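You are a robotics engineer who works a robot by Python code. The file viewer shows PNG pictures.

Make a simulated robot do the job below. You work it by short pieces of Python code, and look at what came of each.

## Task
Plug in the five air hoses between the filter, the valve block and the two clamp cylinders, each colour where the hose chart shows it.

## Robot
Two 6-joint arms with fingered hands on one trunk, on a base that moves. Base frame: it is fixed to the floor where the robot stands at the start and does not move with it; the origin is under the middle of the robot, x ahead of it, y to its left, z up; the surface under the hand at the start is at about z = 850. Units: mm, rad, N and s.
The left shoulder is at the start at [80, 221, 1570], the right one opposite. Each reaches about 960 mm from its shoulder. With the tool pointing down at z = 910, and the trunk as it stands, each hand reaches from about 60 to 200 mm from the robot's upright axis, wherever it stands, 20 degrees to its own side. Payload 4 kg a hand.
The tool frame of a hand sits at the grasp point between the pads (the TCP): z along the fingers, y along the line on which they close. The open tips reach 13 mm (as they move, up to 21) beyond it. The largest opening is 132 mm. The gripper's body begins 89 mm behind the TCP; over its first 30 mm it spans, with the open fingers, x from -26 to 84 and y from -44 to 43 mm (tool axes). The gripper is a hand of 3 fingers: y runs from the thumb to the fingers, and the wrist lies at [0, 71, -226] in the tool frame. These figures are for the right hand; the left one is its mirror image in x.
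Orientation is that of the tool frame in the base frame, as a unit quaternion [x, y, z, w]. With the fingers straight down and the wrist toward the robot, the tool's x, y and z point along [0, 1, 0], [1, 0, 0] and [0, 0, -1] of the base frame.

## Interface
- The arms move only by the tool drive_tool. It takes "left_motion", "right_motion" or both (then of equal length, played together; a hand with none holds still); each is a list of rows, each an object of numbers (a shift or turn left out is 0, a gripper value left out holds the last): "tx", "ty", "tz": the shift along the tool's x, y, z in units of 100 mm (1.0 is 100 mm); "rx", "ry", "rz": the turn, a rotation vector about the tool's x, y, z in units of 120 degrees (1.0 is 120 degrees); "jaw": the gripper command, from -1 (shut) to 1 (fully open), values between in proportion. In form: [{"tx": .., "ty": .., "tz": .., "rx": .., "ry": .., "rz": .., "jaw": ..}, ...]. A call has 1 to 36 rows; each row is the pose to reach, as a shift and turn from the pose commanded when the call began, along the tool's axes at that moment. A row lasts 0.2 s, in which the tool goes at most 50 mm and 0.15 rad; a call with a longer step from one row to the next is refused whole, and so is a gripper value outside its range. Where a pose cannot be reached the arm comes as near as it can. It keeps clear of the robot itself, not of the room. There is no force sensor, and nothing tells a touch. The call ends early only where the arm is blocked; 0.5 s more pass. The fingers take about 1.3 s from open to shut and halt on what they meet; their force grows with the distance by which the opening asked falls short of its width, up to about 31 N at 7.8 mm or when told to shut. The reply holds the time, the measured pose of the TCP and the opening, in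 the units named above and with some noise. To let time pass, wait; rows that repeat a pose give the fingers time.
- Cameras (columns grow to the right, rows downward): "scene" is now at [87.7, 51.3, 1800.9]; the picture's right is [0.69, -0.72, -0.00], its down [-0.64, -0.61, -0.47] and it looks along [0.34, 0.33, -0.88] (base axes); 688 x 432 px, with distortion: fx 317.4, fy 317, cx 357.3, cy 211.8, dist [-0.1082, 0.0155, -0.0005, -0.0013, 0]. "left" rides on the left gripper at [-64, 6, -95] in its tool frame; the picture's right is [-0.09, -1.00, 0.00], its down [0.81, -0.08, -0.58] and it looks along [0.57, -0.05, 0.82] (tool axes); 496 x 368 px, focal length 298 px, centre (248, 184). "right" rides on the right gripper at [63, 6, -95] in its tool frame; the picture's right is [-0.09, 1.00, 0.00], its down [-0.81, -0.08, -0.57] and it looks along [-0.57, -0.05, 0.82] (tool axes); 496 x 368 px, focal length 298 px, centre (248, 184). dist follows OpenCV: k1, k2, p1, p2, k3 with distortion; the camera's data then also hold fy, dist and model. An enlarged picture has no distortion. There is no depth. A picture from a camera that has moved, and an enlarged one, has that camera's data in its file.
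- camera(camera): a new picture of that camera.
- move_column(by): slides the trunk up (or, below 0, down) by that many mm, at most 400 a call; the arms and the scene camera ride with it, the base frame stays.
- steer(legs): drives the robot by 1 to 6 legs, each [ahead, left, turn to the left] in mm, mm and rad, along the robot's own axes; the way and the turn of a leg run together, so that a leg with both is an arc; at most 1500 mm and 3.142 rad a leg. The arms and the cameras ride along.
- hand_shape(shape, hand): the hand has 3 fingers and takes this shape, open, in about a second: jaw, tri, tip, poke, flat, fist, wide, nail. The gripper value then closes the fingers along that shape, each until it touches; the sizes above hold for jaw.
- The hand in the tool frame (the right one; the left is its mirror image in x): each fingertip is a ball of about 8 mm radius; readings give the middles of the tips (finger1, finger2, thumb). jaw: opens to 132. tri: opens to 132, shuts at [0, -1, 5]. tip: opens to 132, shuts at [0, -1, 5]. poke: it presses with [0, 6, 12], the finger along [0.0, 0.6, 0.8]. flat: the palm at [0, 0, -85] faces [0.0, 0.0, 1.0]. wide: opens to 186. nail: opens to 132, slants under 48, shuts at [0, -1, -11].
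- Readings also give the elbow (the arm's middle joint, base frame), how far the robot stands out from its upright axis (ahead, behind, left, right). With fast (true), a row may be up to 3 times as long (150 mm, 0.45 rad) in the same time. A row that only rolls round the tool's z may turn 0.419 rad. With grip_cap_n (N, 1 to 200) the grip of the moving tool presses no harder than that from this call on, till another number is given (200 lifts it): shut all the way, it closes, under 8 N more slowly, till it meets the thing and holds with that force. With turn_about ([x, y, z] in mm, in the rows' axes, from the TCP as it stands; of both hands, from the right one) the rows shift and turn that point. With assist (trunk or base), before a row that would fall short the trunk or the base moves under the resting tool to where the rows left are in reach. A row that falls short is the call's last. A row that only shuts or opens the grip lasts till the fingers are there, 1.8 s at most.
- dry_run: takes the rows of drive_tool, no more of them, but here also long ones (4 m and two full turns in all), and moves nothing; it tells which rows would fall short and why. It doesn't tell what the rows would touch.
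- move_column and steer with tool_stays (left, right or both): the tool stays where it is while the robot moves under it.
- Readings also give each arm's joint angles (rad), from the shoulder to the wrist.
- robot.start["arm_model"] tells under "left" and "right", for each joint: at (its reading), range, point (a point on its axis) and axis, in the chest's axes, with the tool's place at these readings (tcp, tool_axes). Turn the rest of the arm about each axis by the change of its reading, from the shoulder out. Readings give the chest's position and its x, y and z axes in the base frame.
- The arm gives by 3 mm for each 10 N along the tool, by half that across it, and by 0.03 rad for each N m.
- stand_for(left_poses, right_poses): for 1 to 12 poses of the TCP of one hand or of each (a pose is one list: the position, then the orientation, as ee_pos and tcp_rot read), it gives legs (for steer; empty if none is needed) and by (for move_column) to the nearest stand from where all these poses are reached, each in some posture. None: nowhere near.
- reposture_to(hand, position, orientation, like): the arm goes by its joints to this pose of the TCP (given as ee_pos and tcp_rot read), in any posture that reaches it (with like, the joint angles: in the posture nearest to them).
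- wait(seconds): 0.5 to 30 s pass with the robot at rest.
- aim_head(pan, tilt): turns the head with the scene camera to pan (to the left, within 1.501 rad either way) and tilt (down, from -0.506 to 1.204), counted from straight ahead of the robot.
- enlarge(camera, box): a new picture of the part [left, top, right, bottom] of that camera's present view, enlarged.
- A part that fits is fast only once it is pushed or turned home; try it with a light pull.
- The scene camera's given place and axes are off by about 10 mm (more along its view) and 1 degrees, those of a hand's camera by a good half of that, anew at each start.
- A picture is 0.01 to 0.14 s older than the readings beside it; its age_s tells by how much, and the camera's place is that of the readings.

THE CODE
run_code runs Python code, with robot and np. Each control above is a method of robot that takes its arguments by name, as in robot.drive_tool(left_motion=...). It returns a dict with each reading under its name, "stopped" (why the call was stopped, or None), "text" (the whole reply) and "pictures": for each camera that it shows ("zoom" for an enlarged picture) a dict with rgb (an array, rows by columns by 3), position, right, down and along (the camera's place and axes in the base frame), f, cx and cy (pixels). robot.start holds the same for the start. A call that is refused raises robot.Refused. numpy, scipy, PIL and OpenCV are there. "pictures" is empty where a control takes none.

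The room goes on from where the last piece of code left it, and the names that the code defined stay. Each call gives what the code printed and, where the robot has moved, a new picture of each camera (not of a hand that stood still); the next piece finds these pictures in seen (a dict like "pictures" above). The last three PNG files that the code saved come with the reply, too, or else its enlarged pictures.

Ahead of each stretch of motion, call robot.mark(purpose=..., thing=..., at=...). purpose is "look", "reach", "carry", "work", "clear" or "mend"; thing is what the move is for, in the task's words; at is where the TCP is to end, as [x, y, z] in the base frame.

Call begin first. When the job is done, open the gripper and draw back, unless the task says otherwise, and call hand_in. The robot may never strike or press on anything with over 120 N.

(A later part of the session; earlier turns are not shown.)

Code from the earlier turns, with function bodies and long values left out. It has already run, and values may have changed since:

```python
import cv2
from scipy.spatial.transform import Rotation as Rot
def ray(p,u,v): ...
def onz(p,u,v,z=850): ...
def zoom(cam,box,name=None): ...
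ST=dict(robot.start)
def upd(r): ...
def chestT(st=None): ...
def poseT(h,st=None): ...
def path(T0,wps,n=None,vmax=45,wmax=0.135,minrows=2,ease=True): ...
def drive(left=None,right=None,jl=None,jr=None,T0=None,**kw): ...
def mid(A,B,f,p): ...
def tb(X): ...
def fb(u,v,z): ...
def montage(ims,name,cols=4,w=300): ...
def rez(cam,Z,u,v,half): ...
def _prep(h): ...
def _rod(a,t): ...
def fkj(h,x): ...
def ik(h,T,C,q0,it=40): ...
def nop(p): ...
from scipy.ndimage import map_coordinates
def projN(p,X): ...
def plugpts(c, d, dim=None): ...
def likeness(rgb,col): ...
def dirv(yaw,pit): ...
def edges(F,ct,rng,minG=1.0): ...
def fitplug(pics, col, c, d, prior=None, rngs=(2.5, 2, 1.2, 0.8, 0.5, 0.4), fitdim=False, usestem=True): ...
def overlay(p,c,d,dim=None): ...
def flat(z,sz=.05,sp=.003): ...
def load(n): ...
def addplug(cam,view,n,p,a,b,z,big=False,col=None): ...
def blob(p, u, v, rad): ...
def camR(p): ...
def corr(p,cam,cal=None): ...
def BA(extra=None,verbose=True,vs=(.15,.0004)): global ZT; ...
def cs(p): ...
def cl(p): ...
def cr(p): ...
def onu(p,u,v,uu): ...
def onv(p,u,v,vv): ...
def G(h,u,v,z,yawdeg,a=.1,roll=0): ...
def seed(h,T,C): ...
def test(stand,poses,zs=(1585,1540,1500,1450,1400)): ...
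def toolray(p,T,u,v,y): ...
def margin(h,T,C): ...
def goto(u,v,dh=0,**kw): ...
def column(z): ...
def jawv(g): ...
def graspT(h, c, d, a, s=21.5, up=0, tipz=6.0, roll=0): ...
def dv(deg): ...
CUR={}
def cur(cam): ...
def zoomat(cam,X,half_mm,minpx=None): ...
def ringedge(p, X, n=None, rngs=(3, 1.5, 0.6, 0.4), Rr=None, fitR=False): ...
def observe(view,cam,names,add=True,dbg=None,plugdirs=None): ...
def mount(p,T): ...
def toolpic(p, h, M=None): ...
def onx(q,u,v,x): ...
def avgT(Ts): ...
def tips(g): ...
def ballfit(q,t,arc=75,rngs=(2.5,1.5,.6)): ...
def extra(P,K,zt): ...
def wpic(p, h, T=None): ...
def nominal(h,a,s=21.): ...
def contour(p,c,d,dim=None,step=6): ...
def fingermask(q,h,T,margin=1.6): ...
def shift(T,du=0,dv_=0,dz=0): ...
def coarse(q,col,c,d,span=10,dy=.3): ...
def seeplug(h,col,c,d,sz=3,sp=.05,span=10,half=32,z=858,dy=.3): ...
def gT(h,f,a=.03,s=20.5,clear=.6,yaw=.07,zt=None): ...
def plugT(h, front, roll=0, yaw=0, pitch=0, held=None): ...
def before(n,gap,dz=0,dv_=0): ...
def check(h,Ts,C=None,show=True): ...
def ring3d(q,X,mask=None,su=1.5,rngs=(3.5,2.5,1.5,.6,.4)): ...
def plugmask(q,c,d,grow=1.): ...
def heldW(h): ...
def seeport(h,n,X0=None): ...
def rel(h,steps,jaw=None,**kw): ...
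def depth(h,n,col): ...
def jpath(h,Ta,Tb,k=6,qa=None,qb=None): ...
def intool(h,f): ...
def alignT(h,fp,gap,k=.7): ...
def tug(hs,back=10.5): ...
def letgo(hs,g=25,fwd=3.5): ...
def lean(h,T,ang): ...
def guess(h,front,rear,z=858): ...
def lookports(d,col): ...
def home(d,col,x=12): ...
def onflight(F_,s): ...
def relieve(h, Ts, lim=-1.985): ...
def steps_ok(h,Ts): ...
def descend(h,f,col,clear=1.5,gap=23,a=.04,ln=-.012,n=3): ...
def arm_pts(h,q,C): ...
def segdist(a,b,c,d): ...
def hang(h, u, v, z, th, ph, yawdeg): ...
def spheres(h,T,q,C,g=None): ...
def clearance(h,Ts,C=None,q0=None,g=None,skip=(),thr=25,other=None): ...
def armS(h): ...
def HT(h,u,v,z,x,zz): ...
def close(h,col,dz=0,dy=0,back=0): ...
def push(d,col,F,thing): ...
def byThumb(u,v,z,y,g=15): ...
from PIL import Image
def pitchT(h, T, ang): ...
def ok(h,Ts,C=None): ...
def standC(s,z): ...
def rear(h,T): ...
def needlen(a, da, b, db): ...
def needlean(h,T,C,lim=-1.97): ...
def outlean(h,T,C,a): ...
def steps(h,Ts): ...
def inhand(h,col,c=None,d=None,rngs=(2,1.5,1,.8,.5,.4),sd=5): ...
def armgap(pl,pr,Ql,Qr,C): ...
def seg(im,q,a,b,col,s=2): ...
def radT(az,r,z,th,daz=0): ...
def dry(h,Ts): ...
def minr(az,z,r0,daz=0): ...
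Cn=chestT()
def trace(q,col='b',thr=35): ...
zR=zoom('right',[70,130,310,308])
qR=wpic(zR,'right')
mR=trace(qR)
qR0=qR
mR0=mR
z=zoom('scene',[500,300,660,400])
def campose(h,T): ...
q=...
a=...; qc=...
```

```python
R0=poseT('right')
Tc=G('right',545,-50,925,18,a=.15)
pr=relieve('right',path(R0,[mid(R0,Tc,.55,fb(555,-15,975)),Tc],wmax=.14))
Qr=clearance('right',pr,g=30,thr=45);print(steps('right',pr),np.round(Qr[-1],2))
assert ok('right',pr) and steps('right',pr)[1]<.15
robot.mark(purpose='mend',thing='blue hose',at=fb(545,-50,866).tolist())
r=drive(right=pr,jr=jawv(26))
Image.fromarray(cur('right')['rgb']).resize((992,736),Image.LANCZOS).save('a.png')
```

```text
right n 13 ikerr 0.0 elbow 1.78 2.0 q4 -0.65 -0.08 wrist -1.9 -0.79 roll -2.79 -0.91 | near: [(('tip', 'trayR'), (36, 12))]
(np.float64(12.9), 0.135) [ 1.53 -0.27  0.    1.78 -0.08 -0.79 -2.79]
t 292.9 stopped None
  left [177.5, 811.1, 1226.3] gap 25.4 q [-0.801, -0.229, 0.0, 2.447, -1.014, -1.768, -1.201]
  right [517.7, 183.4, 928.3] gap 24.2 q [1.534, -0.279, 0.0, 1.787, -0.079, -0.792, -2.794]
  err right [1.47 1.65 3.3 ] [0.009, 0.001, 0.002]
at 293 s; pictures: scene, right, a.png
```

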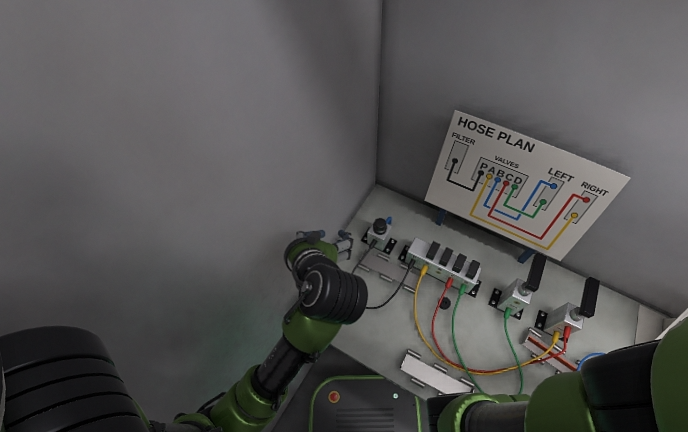

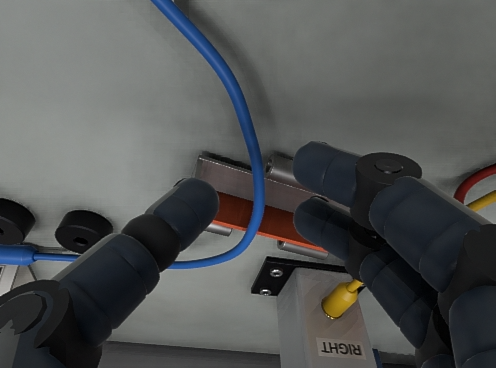

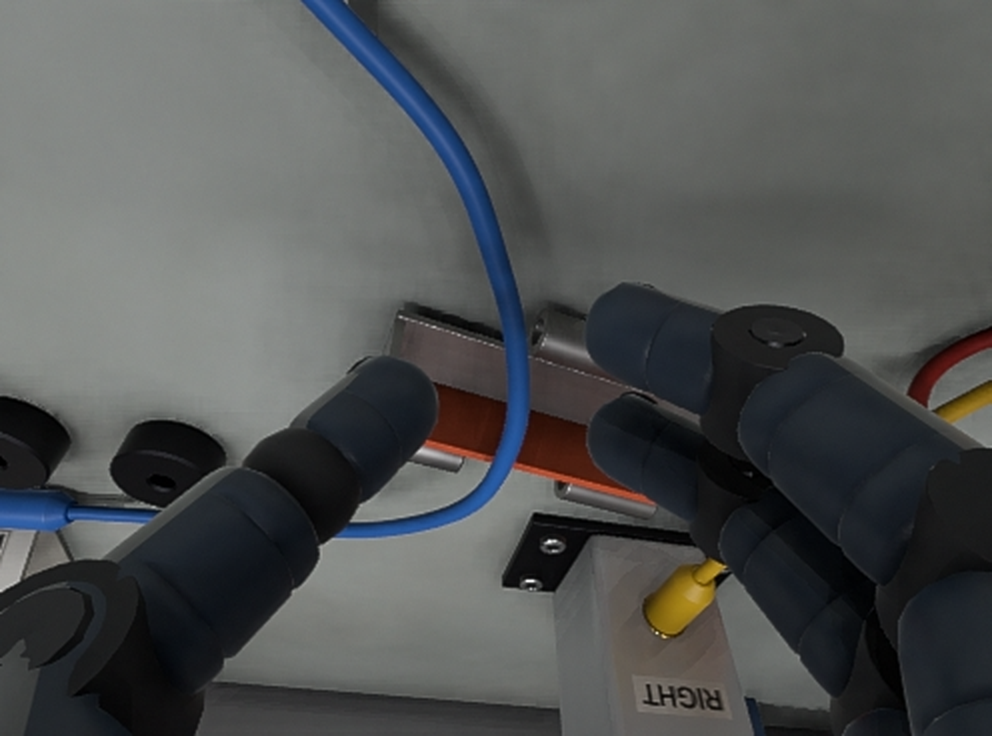

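```python
from scipy.ndimage import distance_transform_edt
p=cur('right');q1=wpic(p,'right');m1=trace(q1)
D0=distance_transform_edt(mR0)-distance_transform_edt(1-mR0)
pts=[]
for y in range(5,250,12):
    xs=np.where(m1[y,120:290])[0]+120
    if len(xs)==0: continue
    x=xs.mean();o,d=ray(q1,x,y);zs=np.arange(845,915,.25);X=o+np.outer((zs-o[2])/d[2],d)
    uv=projN(qR0,X);val=map_coordinates(D0,[uv[:,1],uv[:,0]],order=1,mode='nearest');i=np.argmax(val)
    w=val>0
    if w.any(): Xi=X[w].mean(0);pts.append(tb(Xi));print(y,round(x,1),np.round(tb(Xi),1),round(val[i],1),len(xs))
pts=np.array(pts)
def tri(qa,pa,qb,pb):
    o1,d1=ray(qa,*pa);o2,d2=ray(qb,*pb);t=np.linalg.lstsq(np.array([d1,-d2]).T,o2-o1,rcond=None)[0];A=o1+d1*t[0];B=o2+d2*t[1];return np.round(tb((A+B)/2),1),round(np.linalg.norm(A-B),1)
print('roller1 top',tri(qR0,(416.5,189),q1,(79.5,240)))
print('plug rear',tri(qR0,(455,222),q1,(35,256)))
print('plate corner',tri(qR0,(274,77),q1,(199,158)))
print('knuckle end',np.round(tb(onz(q1,268,163,857))))
```

```text
5 165.5 [506.4 -91.4 874.1] 6.7 20
17 176.5 [511.2 -88.2 868.3] 7.0 20
29 187.5 [516.2 -84.3 863. ] 7.0 20
41 199.0 [519.8 -79.1 863.4] 6.7 19
53 209.5 [522.8 -74.  865.9] 6.7 18
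65 219.0 [526.  -69.2 868.1] 6.7 17
77 226.5 [529.9 -65.1 869.8] 6.8 16
89 233.0 [534.  -61.4 871.2] 6.7 15
101 238.0 [538.5 -58.1 872.6] 6.9 13
113 242.0 [543.4 -55.2 873.8] 6.8 13
125 245.5 [548.7 -52.4 874.9] 6.9 12
137 249.5 [553.8 -49.2 876.5] 7.0 12
149 253.0 [559.5 -46.2 877.8] 6.9 11
161 256.0 [565.3 -43.2 879.4] 7.0 11
173 257.5 [571.8 -40.9 880.8] 7.0 12
185 258.5 [578.6 -38.7 882.2] 7.0 10
197 259.0 [586.  -36.5 883.6] 7.0 11
209 258.0 [594.2 -35.1 884.9] 7.0 11
221 255.0 [603.7 -34.5 885.8] 6.1 11
233 250.0 [614.9 -34.9 886.1] 6.2 11
245 242.5 [628.5 -36.7 885.8] 5.9 12
roller1 top (array([ 677.6, -149.2,  863.6]), np.float64(3.4))
plug rear (array([ 719.1, -192.7,  857.7]), np.float64(2.7))
plate corner (array([585.9, -71.7, 857.8]), np.float64(2.6))
knuckle end [583. -31. 857.]
at 293 s; pictures: none, as the robot has not moved
```

```python
Tc=G('right',553,-49.5,869.5,21,a=.15)
pr=path(poseT('right'),[mid(poseT('right'),Tc,.8,fb(552,-49.5,895)),Tc],n=4)
Qr=clearance('right',pr,g=24,thr=30);print(np.round(Qr[-1],2))
for t in tips(24): print(np.round(tb(Tc[:3,:3]@t+Tc[:3,3]),1))
assert ok('right',pr)
r=drive(right=pr+[Tc],jr=[jawv(24)]*4+[jawv(0)])
print(ST['right_fingertips'])
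Image.fromarray(cur('right')['rgb']).resize((992,736),Image.LANCZOS).save('a.png')
```

```text
right n 4 ikerr 0.0 elbow 1.57 1.74 q4 -0.09 -0.06 wrist -0.76 -0.63 roll -2.83 -2.78 | near: [(('tip', 'table'), (4, 3)), (('finger', 'trayR'), (4, 3)), (('tip', 'trayR'), (9, 3)), (('finger', 'table'), (24, 3))]
[ 1.51 -0.22  0.    1.57 -0.06 -0.63 -2.83]
[535.5 -34.8 862.8]
[557.6 -26.3 866.3]
[561.1 -68.9 865.5]
t 295.5 stopped None
  left [177.6, 811.1, 1226.3] gap 25.4 q [-0.801, -0.229, 0.0, 2.447, -1.014, -1.768, -1.201]
  right [521.7, 185.8, 869.1] gap 0.0 q [1.534, -0.225, 0.0, 1.569, -0.033, -0.635, -2.864]
  err right [-1.59  0.26 -0.4 ] [-0.006, 0.004, 0.002]
[[11.7, 0.9, 4.7], [-11.5, 2.8, 3.9], [-0.1, -1.3, 2.0]]
at 296 s; pictures: scene, right, a.png
```

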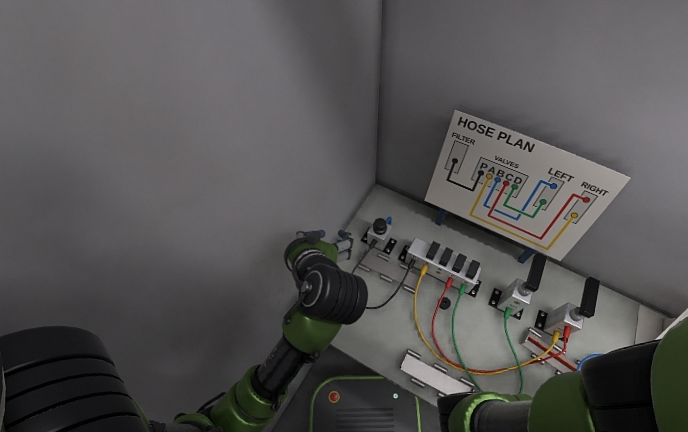

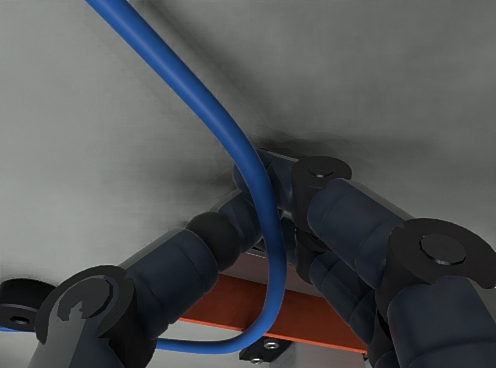

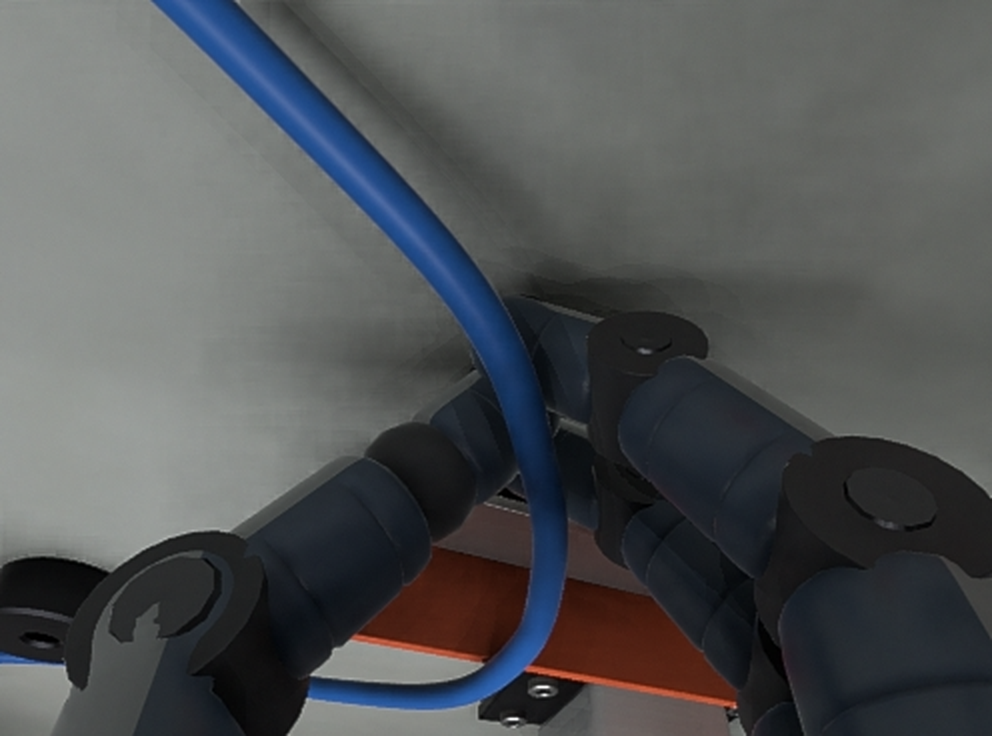

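```python
R0=poseT('right')
W=[G('right',560,-54,935,16,a=.12),G('right',605,-88,1045,-5,a=.08),G('right',645,-120,1130,-22,a=.04),G('right',645,-125,1190,-28,a=.04)]
pr=relieve('right',path(R0,W,vmax=36))
Qr=clearance('right',pr,g=0,thr=40);print(steps('right',pr),np.round(Qr[-1],2))
assert ok('right',pr) and steps('right',pr)[1]<.15
robot.mark(purpose='mend',thing='blue hose',at=pr[-1][:3,3].tolist())
r=drive(right=pr,jr=-1)
print(ST['right_fingertips'])
Image.fromarray(cur('right')['rgb']).resize((992,736),Image.LANCZOS).save('a.png')
```

```text
right n 12 ikerr 0.0 elbow 1.63 1.93 q4 -0.72 -0.1 wrist -1.9 -0.7 roll -2.78 -2.13 | near: [(('tip', 'trayR'), (7, 0)), (('finger', 'trayR'), (16, 0)), (('tip', 'table'), (22, 0))]
(np.float64(33.2), 0.102) [ 1.26  0.3   0.    1.93 -0.72 -1.9  -2.15]
t 299.3 stopped None
  left [178.7, 810.5, 1226.1] gap 25.4 q [-0.799, -0.229, 0.0, 2.447, -1.014, -1.768, -1.201]
  right [637.5, 152.8, 1188.7] gap 0.0 q [1.285, 0.304, 0.0, 1.939, -0.696, -1.901, -2.171]
  err right [-0.89 -2.46 -1.3 ] [-0.007, 0.0, -0.005]
[[11.8, -0.7, 3.5], [-11.9, 0.6, 2.5], [0.0, 2.9, -0.5]]
at 299 s; pictures: scene, right, a.png
```

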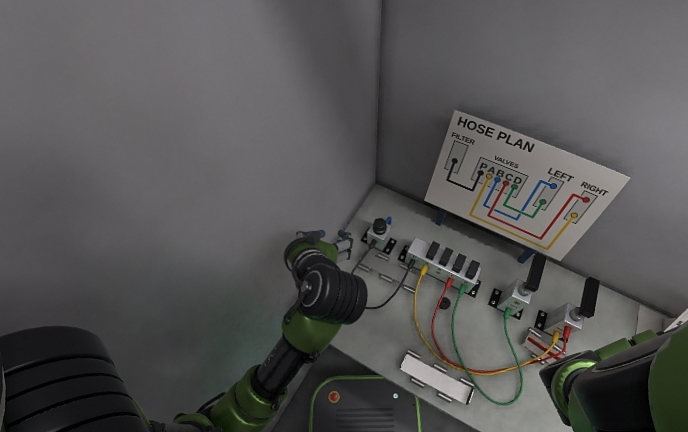

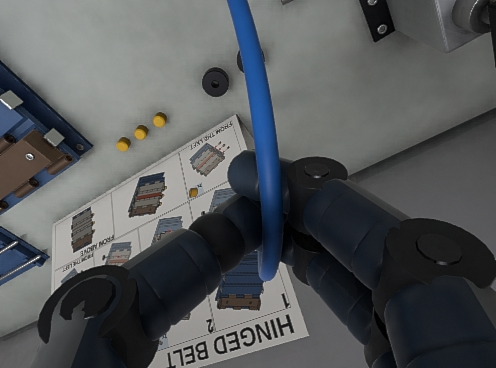

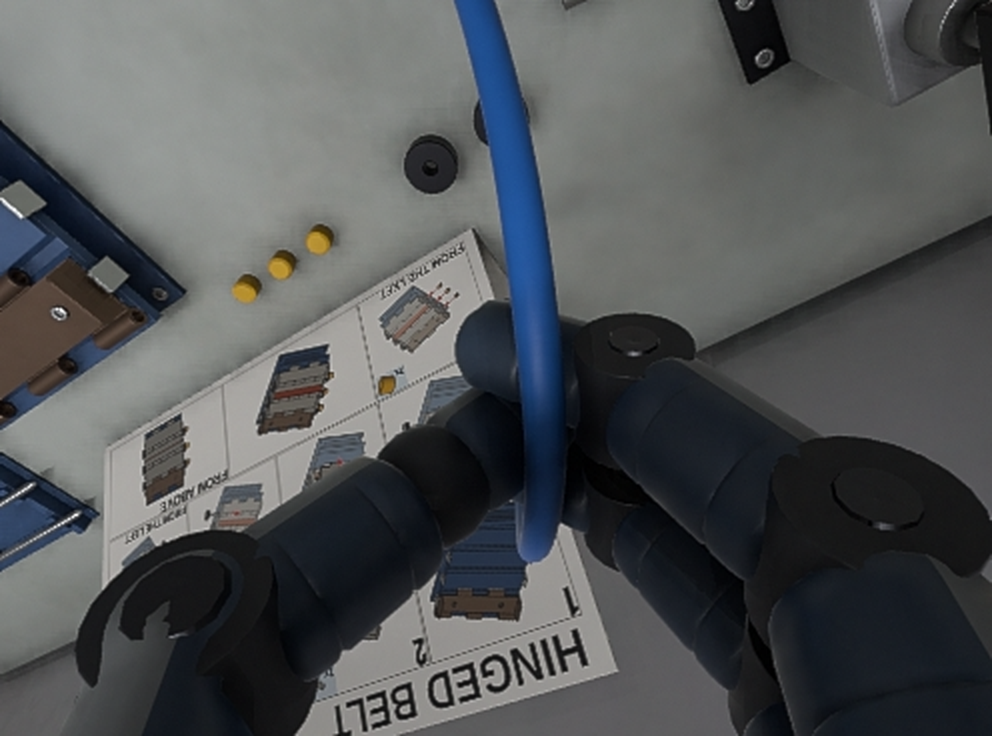

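```python
R0=poseT('right')
W=[G('right',565,-155,1190,-37,a=.04),G('right',490,-180,1165,-45,a=.04)]
pr=relieve('right',path(R0,W,vmax=28))
Qr=clearance('right',pr,g=0,thr=40);print(steps('right',pr),np.round(Qr[-1],2))
assert ok('right',pr) and steps('right',pr)[1]<.15
robot.mark(purpose='mend',thing='blue hose',at=pr[-1][:3,3].tolist())
r=drive(right=pr,jr=-1)
Image.fromarray(cur('right')['rgb']).resize((992,736),Image.LANCZOS).save('a.png')
```

```text
right n 8 ikerr 0.0 elbow 1.96 2.03 q4 -0.71 -0.68 wrist -1.91 -1.85 roll -2.19 -2.17 | near: []
(np.float64(25.3), 0.05) [ 1.62  0.19  0.    2.02 -0.68 -1.85 -2.17]
t 301.6 stopped None
  left [178.6, 810.0, 1226.3] gap 25.4 q [-0.801, -0.229, 0.0, 2.447, -1.014, -1.768, -1.201]
  right [520.0, 41.5, 1166.3] gap 0.0 q [1.625, 0.19, 0.0, 2.018, -0.677, -1.848, -2.173]
  err right [-0.43  0.85  1.3 ] [-0.002, -0.002, 0.001]
at 302 s; pictures: scene, right, a.png
```

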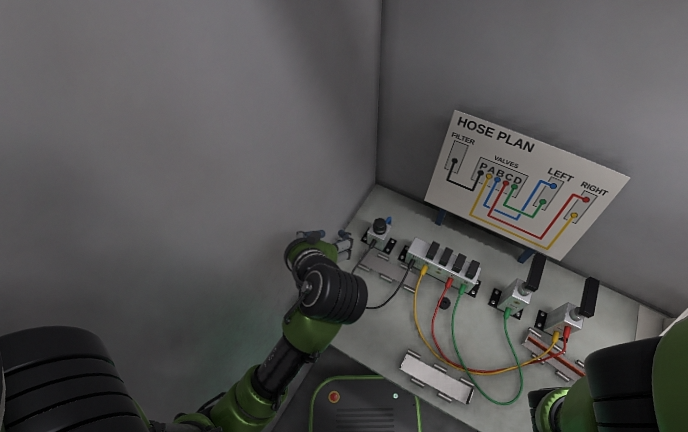

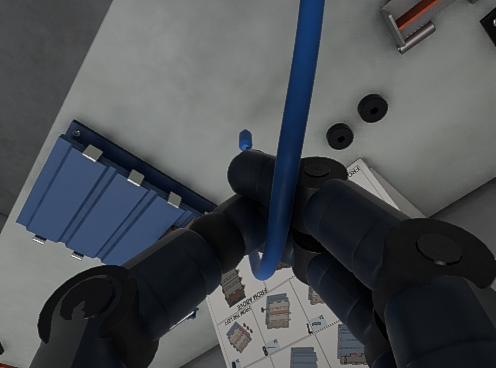

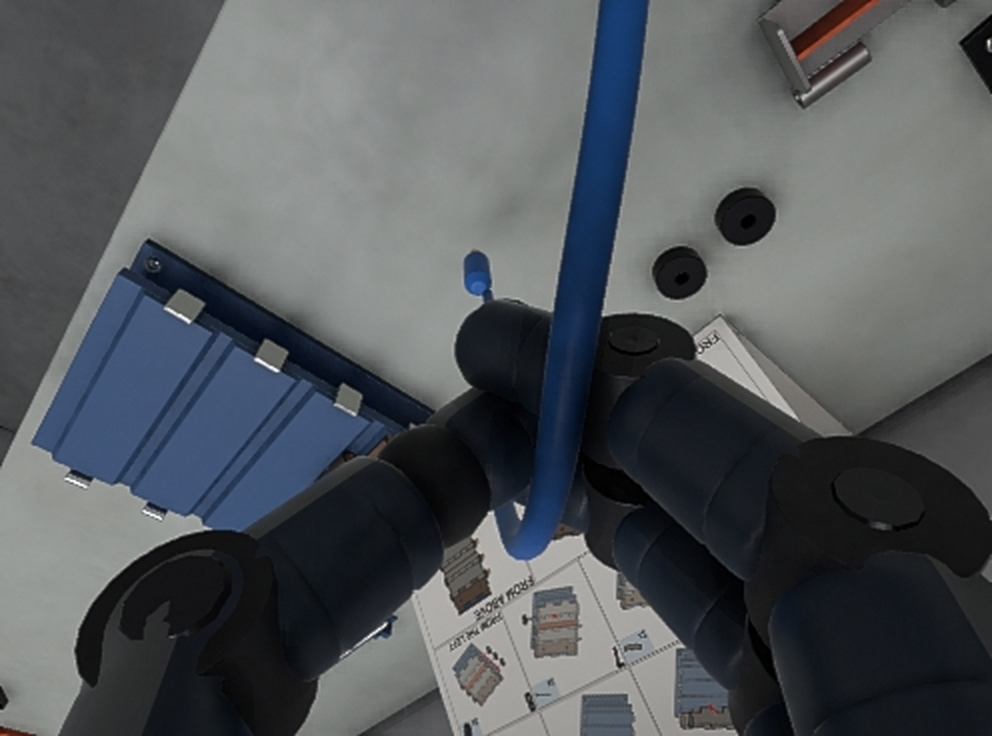

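```python
p=cur('right');q=wpic(p,'right');z=zoom('right',[205,105,285,164]);qz=wpic(z,'right');m=trace(qz,thr=25)
ys,xs=np.where(m[:, :330]>0);print(len(xs))
o,d=ray(q,240,138);print('plug about',np.round(tb(o+d*364/(d@q['along']))))
R0=poseT('right')
W=[G('right',490,-165,1110,-45,a=.04),G('right',495,-115,1050,-44,a=.04),G('right',505,-50,965,-40,a=.04),G('right',512,0,885,-35,a=.04)]
pr=relieve('right',path(R0,W,vmax=30))
Qr=clearance('right',pr,g=0,thr=40);print(steps('right',pr),np.round(Qr[-1],2))
assert ok('right',pr) and steps('right',pr)[1]<.15
robot.mark(purpose='mend',thing='blue hose',at=pr[-1][:3,3].tolist())
r=drive(right=pr,jr=-1)
Image.fromarray(cur('right')['rgb']).resize((992,736),Image.LANCZOS).save('a.png')
```

```text
6532
plug about [ 548. -269.  918.]
right n 13 ikerr 0.0 elbow 1.66 2.0 q4 -0.72 -0.67 wrist -1.82 -1.35 roll -2.14 -1.5 | near: [(('tip', 'table'), (21, 12)), (('finger', 'trayR'), (33, 12))]
(np.float64(29.2), 0.027) [ 1.24 -0.27  0.    1.66 -0.72 -1.35 -1.5 ]
t 308.5 stopped None
  left [177.0, 810.2, 1225.2] gap 25.4 q [-0.801, -0.229, 0.0, 2.447, -1.014, -1.768, -1.201]
  right [464.6, 212.3, 884.6] gap 0.0 q [1.253, -0.271, 0.0, 1.66, -0.717, -1.332, -1.508]
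  err right [-0.79 -1.14 -0.4 ] [0.003, 0.002, 0.001]
at 309 s; pictures: scene, right, a.png
```

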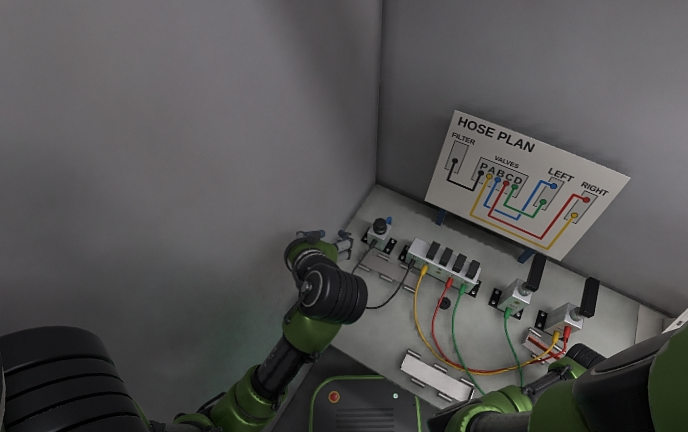

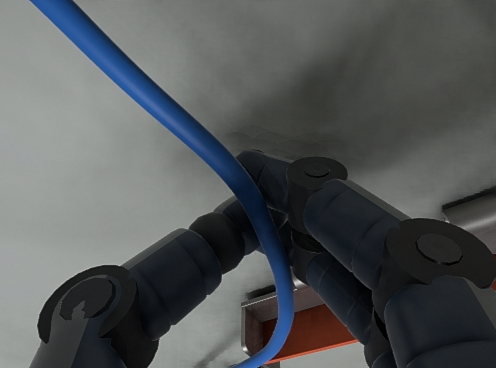

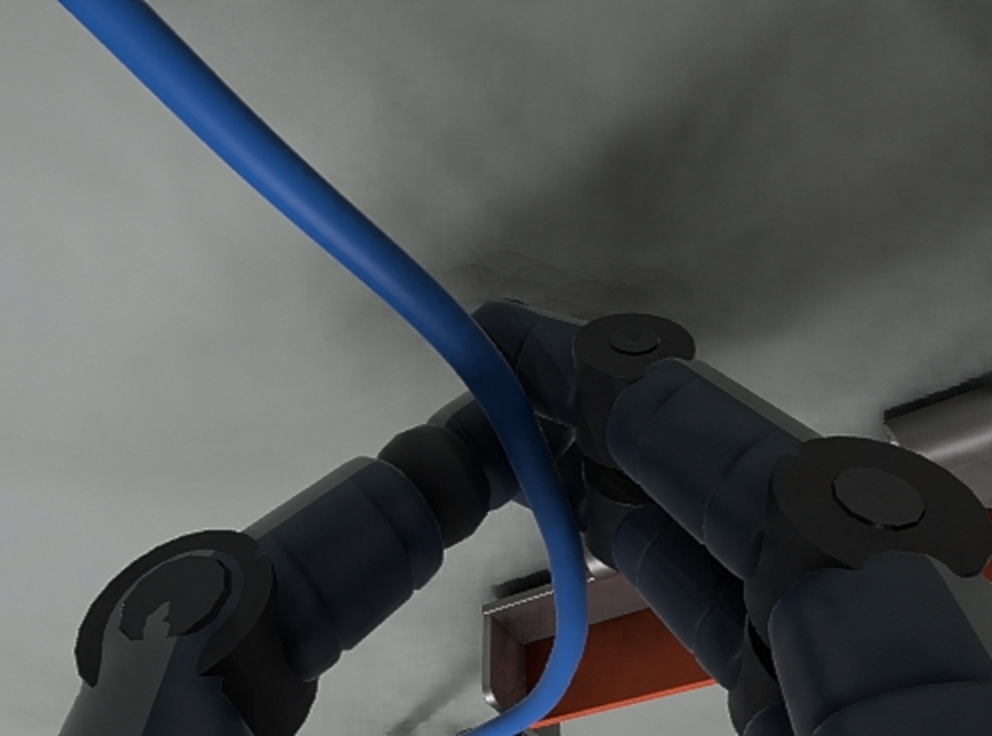

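```python
R0=poseT('right')
Tv,qv,a=needlean('right',G('right',535,-165,955,-90,a=.04),Cn,-1.96);print(a,np.round(qv,2))
pr=[shift(R0,0,0,-4)]+relieve('right',path(R0,[shift(R0,0,0,30),mid(R0,Tv,.5,fb(522,-70,950)),Tv],vmax=40))
Qr=clearance('right',pr,g=30,thr=40);print(steps('right',pr),np.round(Qr[-1],2))
assert ok('right',pr) and steps('right',pr)[1]<.15
pr=[R0]+pr
robot.mark(purpose='reach',thing='blue hose',at=fb(548,-240,864).tolist())
r=drive(right=pr,jr=[jawv(30)]*5+[jawv(24)]*(len(pr)-5))
Image.fromarray(cur('right')['rgb']).resize((992,736),Image.LANCZOS).save('a.png')
```

```text
0.0 [ 1.51  0.25  0.    1.29 -0.62 -1.89 -1.06]
right n 11 ikerr 0.0 elbow 1.29 1.78 q4 -0.72 -0.62 wrist -1.89 -1.33 roll -1.54 -1.06 | near: [(('tip', 'table'), (17, 0)), (('finger', 'trayR'), (28, 0)), (('tip', 'trayR'), (36, 0)), (('finger', 'table'), (37, 0))]
(np.float64(25.5), 0.123) [ 1.51  0.26  0.    1.29 -0.62 -1.89 -1.06]
t 312.1 stopped None
  left [177.5, 809.8, 1225.3] gap 25.4 q [-0.799, -0.23, 0.0, 2.449, -1.012, -1.768, -1.201]
  right [556.6, 74.3, 955.1] gap 24.0 q [1.517, 0.255, 0.0, 1.295, -0.62, -1.89, -1.063]
  err right [1.52 1.25 0.1 ] [-0.001, 0.001, 0.003]
at 312 s; pictures: scene, right, a.png
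```

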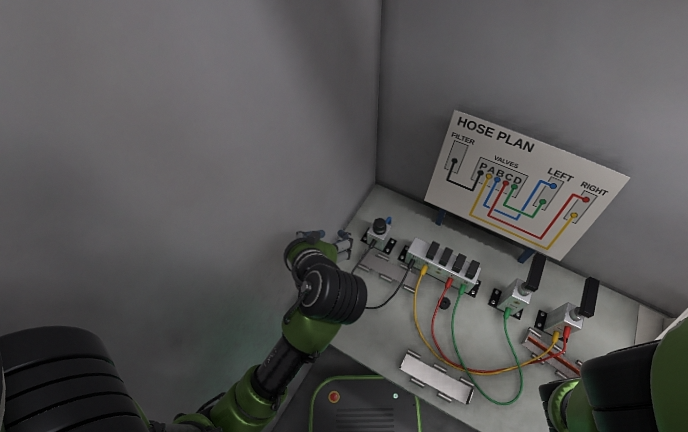

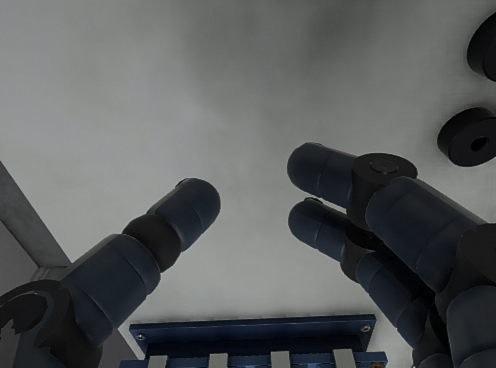

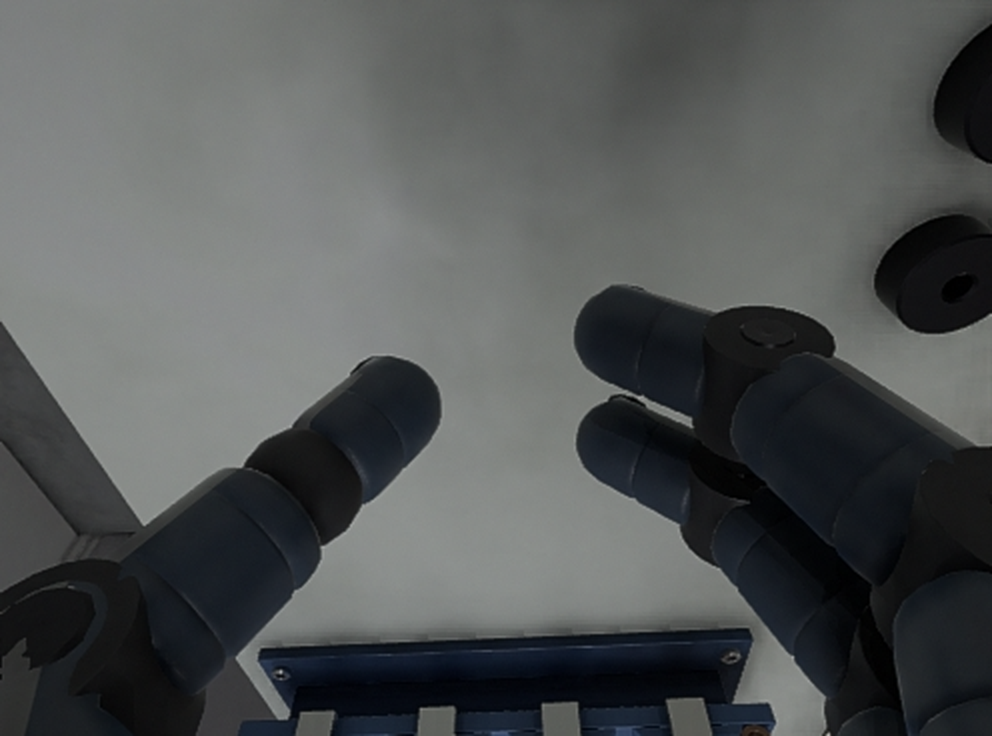

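```python
cur('scene');z=zoom('scene',[280,200,650,432]);Image.fromarray((np.clip(z['rgb']/170.,0,1)**.75*255).astype(np.uint8)).resize((1376,864),Image.LANCZOS).save('a.png')
q=wpic(cur('right'),'right')
for px in [(0,0),(248,0),(495,0),(0,160),(495,160),(248,310)]: print(px,np.round(tb(onz(q,*px,850))))
```

```text
(0, 0) [ 410. -102.  850.]
(248, 0) [ 539. -113.  850.]
(495, 0) [ 667. -125.  850.]
(0, 160) [ 352. -195.  850.]
(495, 160) [ 707. -227.  850.]
(248, 310) [ 512. -408.  850.]
at 312 s; pictures: a.png
```

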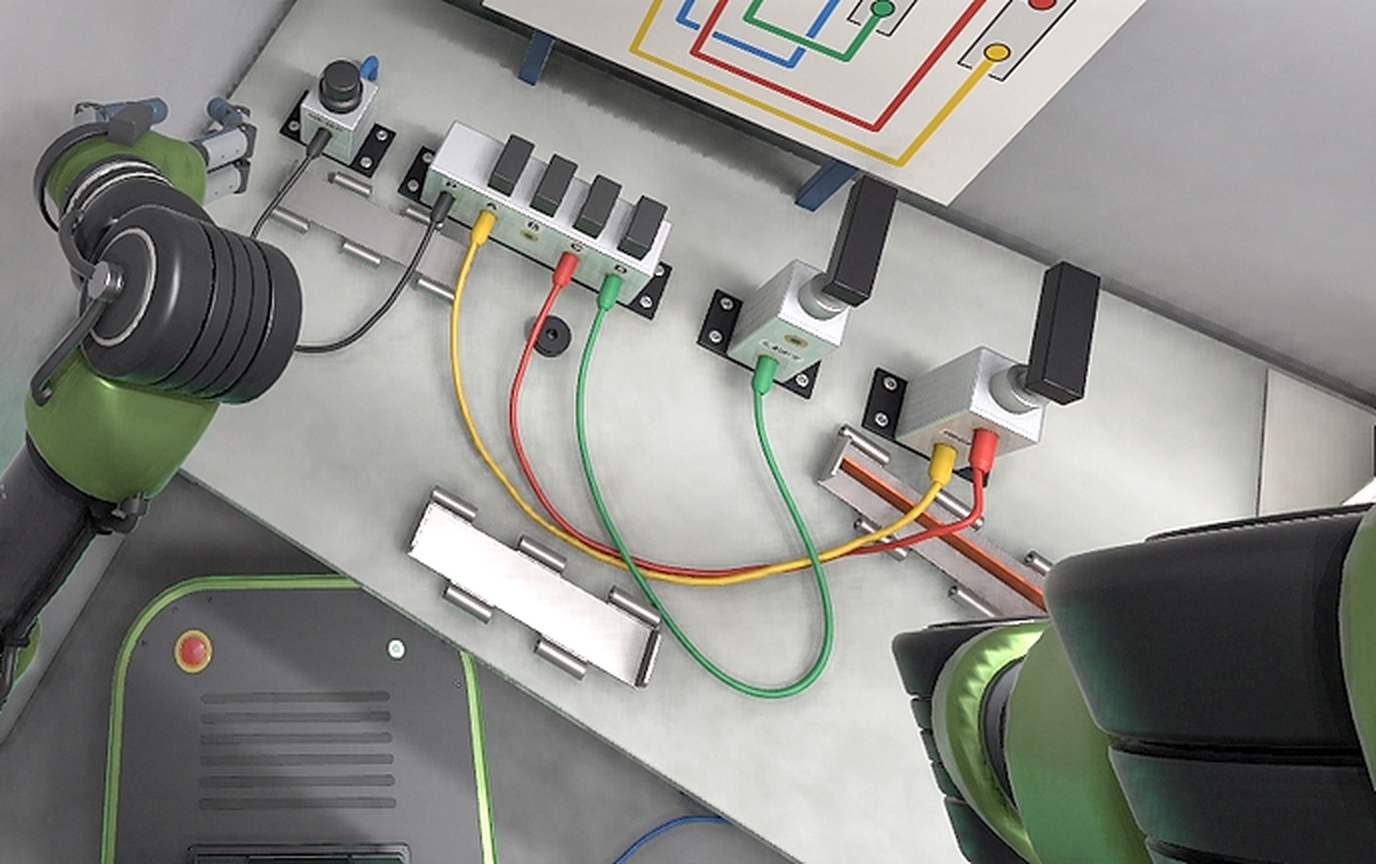

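```python
q=cs(z)
for px in [(618,860),(665,828),(722,820)]:
    X=onz(q,px[0]/2,px[1]/2,3);print(px,np.round(tb(X)),'robot frame',np.round((np.linalg.inv(chestT())@np.r_[X,1])[:2]))
print({k:(v if not isinstance(v,(dict,np.ndarray)) and len(str(v))<200 else type(v)) for k,v in robot.start.items()})
print(robot.start['text'][:3000])
def pose7(T): return T[:3,3].tolist()+Rot.from_matrix(T[:3,:3]).as_quat().tolist()
for h in ('right','left'):
    try:
        r=robot.stand_for(**{h+'_poses':[pose7(G(h,300,0,14,0,a=.04))]});print({k:r[k] for k in r if k in('legs','by','text')})
    except Exception as e: print(e)
```

```text
(618, 860) [307. -45.   3.] robot frame [ -97. -447.]
(665, 828) [374. -91.   3.] robot frame [ -62. -520.]
(722, 820) [ 423. -157.    3.] robot frame [ -54. -602.]
{'stopped': None, 'text': <class 'str'>, 'time': 0.0, 'left_ee_pos': [728.5, 221.3, 1038.7], 'left_tcp_rot': [0.685, 0.685, 0.174, 0.175], 'left_finger_gap': 131.8, 'left_shape': 'jaw', 'left_fingertips': [[-12.3, 73.9, 4.7], [11.6, 74.4, 5.9], [-0.1, -75.4, 3.8]], 'left_joint angles': [0.0, 0.641, 0.0, 0.986, 0.0, -1.824, 0.0], 'left_elbow': [335.8, 218.6, 1290.4], 'right_ee_pos': [523.9, 88.1, 985.6], 'right_tcp_rot': [0.707, 0.707, -0.002, 0.0], 'right_finger_gap': 131.6, 'right_shape': 'jaw', 'right_fingertips': [[12.2, 73.4, 5.0], [-11.8, 73.8, 4.3], [0.1, -74.4, 4.2]], 'right_joint angles': [-0.543, 0.674, 0.0, 0.752, 0.377, -2.019, 0.604], 'right_elbow': [307.6, -86.8, 1298.7], 'trunk travel left (down, up)': [-822.0, 18.0], 'robot x, y, heading': [-2.1, 1.3, 0.001], 'stands out': [807.0, 290.0, 294.0, 318.0], 'chest position': [5.5, 2.2, 1569.2], 'chest axes': [[1.0, 0.0, -0.0034], [0.0, 1.0, -0.0009], [0.0034, 0.0009, 1.0]], 'head pan, tilt': [0.766, 1.079], 'pictures': <class 'dict'>,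 'arm_model': <class 'dict'>}
time: 0.0
left_ee_pos: [728.5, 221.3, 1038.7]
left_tcp_rot: [0.685, 0.685, 0.174, 0.175]
left_finger_gap: 131.8
left_shape: jaw
left_fingertips: [[-12.3, 73.9, 4.7], [11.6, 74.4, 5.9], [-0.1, -75.4, 3.8]]
left_joint angles: [0.0, 0.641, 0.0, 0.986, 0.0, -1.824, 0.0]
left_elbow: [335.8, 218.6, 1290.4]
right_ee_pos: [523.9, 88.1, 985.6]
right_tcp_rot: [0.707, 0.707, -0.002, 0.0]
right_finger_gap: 131.6
right_shape: jaw
right_fingertips: [[12.2, 73.4, 5.0], [-11.8, 73.8, 4.3], [0.1, -74.4, 4.2]]
right_joint angles: [-0.543, 0.674, 0.0, 0.752, 0.377, -2.019, 0.604]
right_elbow: [307.6, -86.8, 1298.7]
trunk travel left (down, up): [-822.0, 18.0]
robot x, y, heading: [-2.1, 1.3, 0.001]
stands out: [807.0, 290.0, 294.0, 318.0]
chest position: [5.5, 2.2, 1569.2]
chest axes: [[1.0, 0.0, -0.0034], [0.0, 1.0, -0.0009], [0.0034, 0.0009, 1.0]]
head pan, tilt: [0.766, 1.079]
{'text': 'legs: []\nby: -800.0', 'legs': [], 'by': -800.0}
{'text': 'legs: [[-450.0, -750.0, 0.0], [0.0, 0.0, -0.262]]\nby: -800.0', 'legs': [[-450.0, -750.0, 0.0], [0.0, 0.0, -0.262]], 'by': -800.0}
at 312 s; pictures: scene
```

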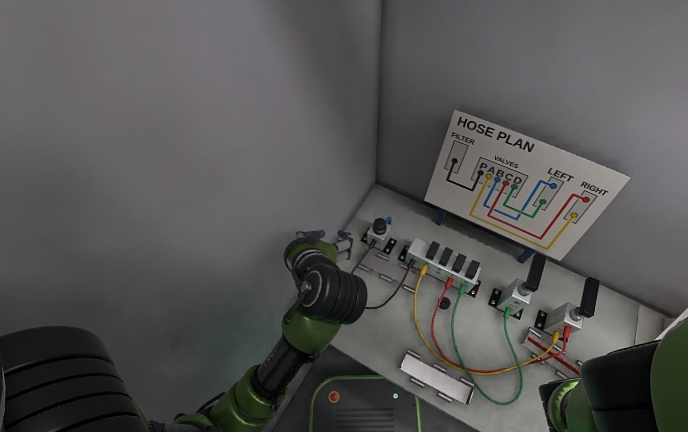

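```python
robot.mark(purpose='look',thing='blue hose on the floor',at=ST['right_ee_pos'])
r=upd(robot.aim_head(pan=-1.2,tilt=1.2))
p=cur('scene');Image.fromarray((np.clip(p['rgb']/170.,0,1)**.75*255).astype(np.uint8)).resize((1376,864),Image.LANCZOS).save('a.png')
```

```text
at 314 s; pictures: scene, a.png
```

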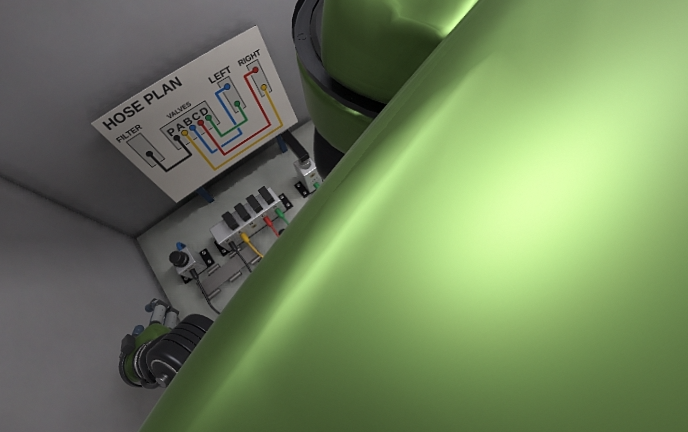

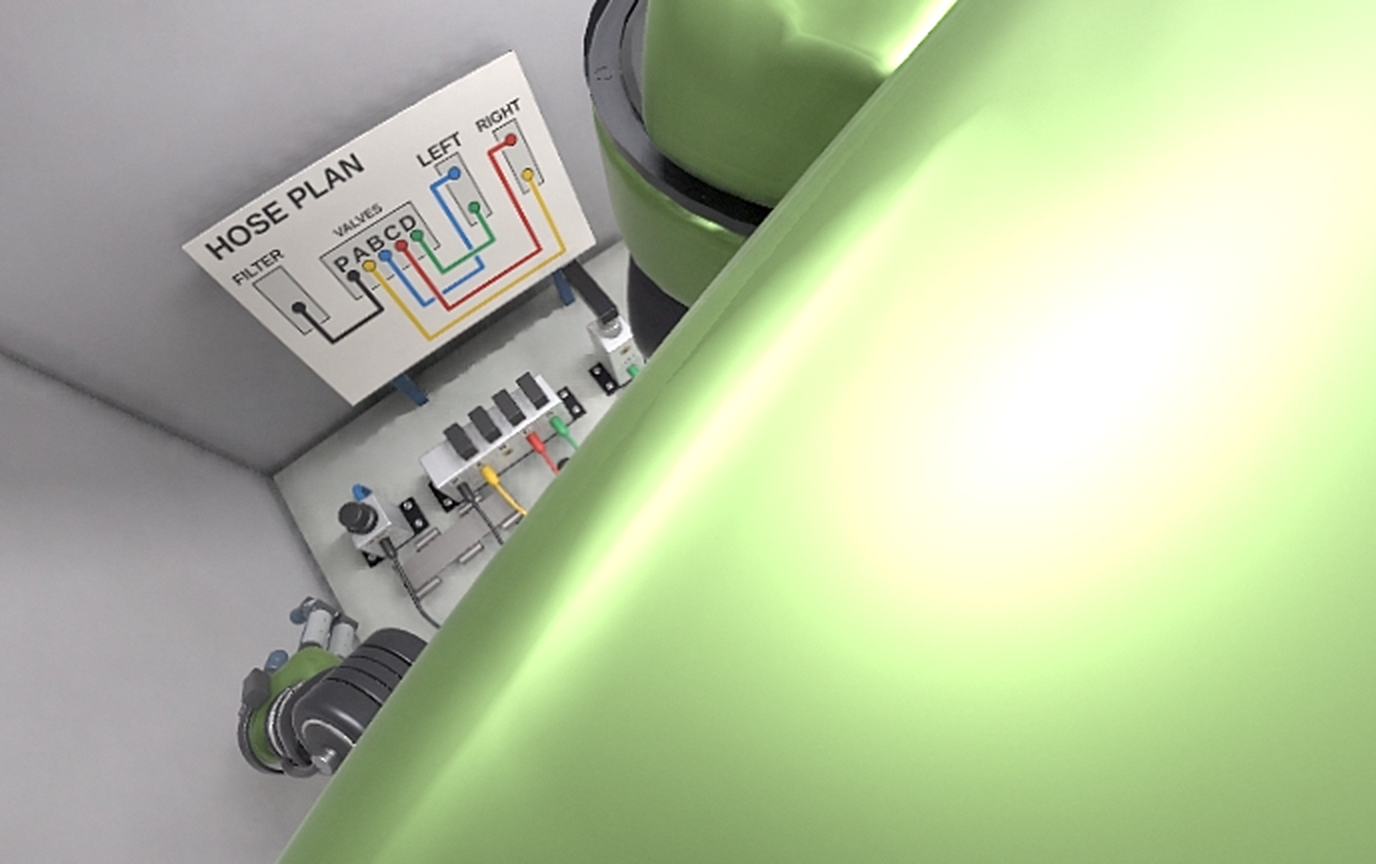

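```python
r=upd(robot.aim_head(pan=-0.1,tilt=1.2))
p=cur('scene');Image.fromarray((np.clip(p['rgb']/150.,0,1)**.75*255).astype(np.uint8)).resize((1376,864),Image.LANCZOS).save('a.png')
```

```text
at 316 s; pictures: scene, a.png
```

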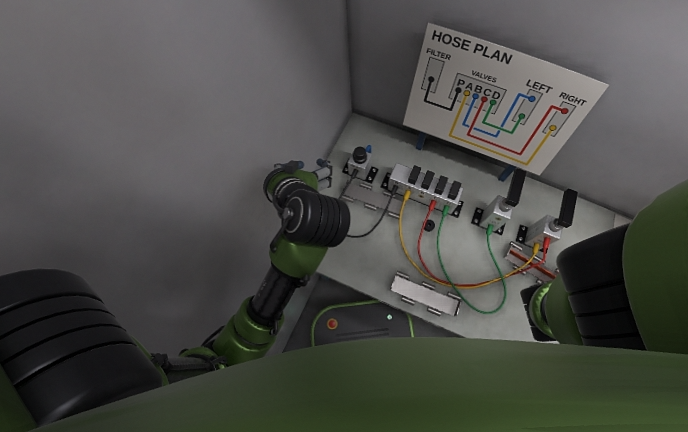

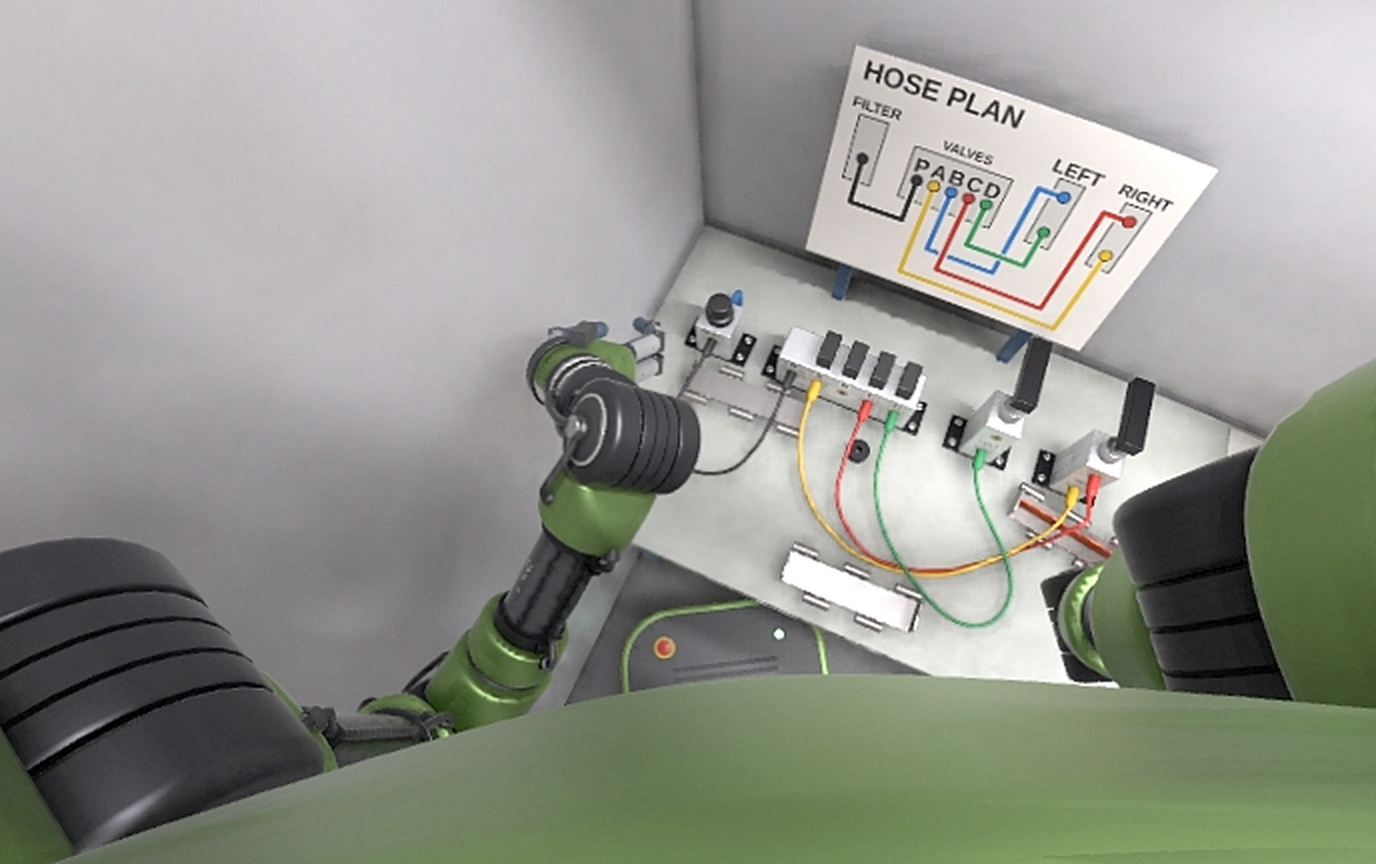

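```python
robot.mark(purpose='look',thing='room behind the robot',at=ST['right_ee_pos'])
r=upd(robot.aim_head(pan=1.5,tilt=.45))
p=cur('scene');Image.fromarray((np.clip(p['rgb']/170.,0,1)**.75*255).astype(np.uint8)).resize((1376,864),Image.LANCZOS).save('a.png')
print(tb(p['position']),tb(p['along']))
```

```text
[ 144.59  496.63 1869.5 ] [-0.4   0.81 -0.43]
at 318 s; pictures: scene, a.png
```

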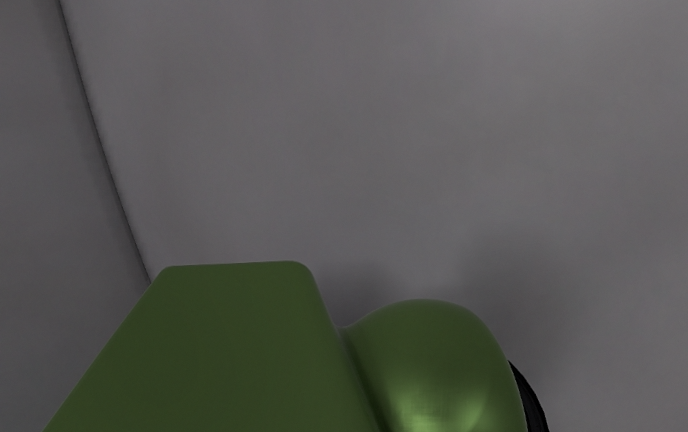

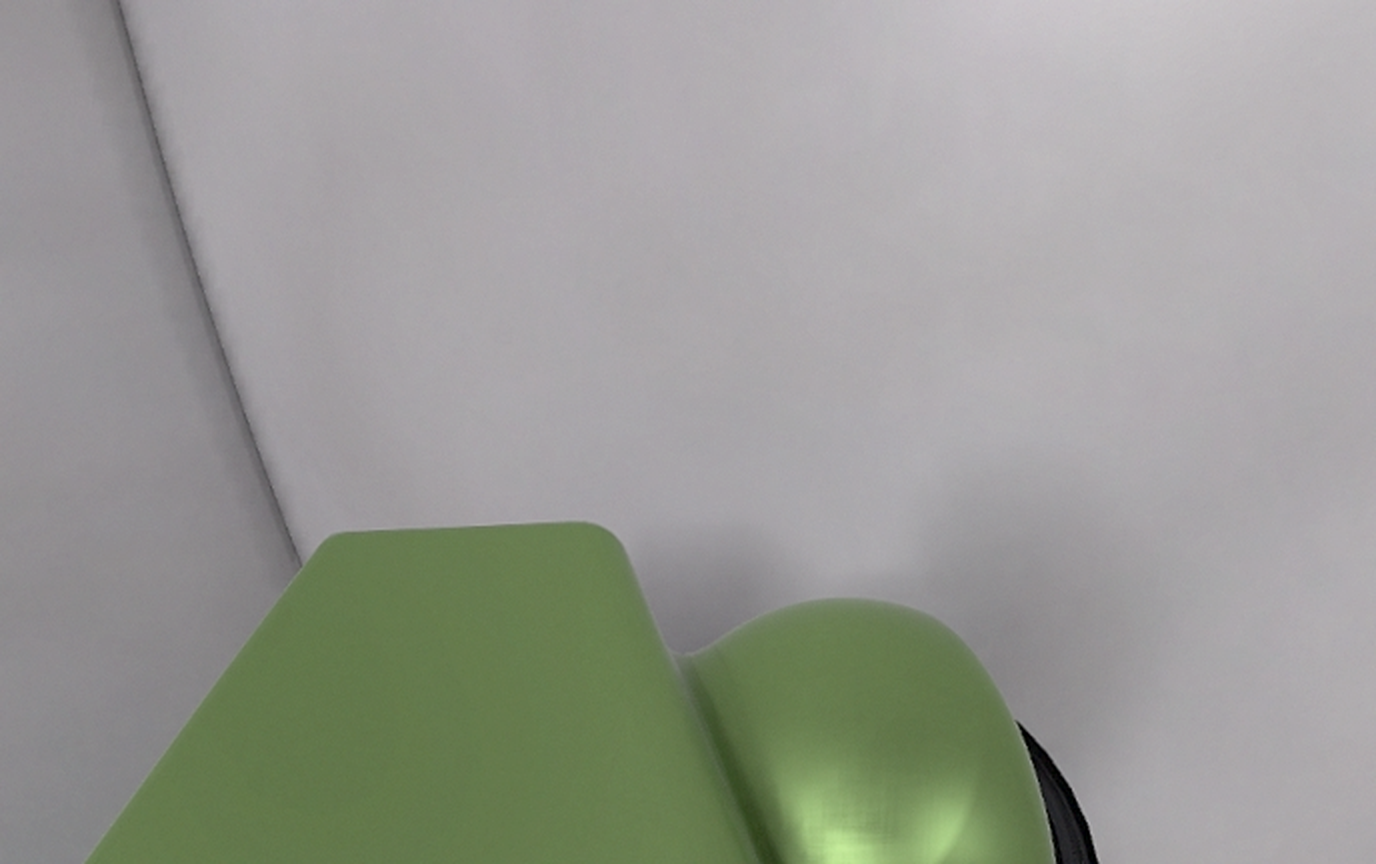

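```python
z=zoom('scene',[20,60,220,186]);q=cs(z);g=z['rgb'].astype(float).mean(2)
for y in (40,200,400):
    x=np.argmin(cv2.GaussianBlur(g,(0,0),2)[y]);o,d=ray(q,x,y);o=tb(o);d=tb(d);t=(784-o[1])/d[1];print(x,y,np.round(o+t*d))
```

```text
212 40 [-556.  784. 1899.]
276 200 [-556.  784. 1811.]
357 400 [-555.  784. 1680.]
at 318 s; pictures: 740_zoom.png
```

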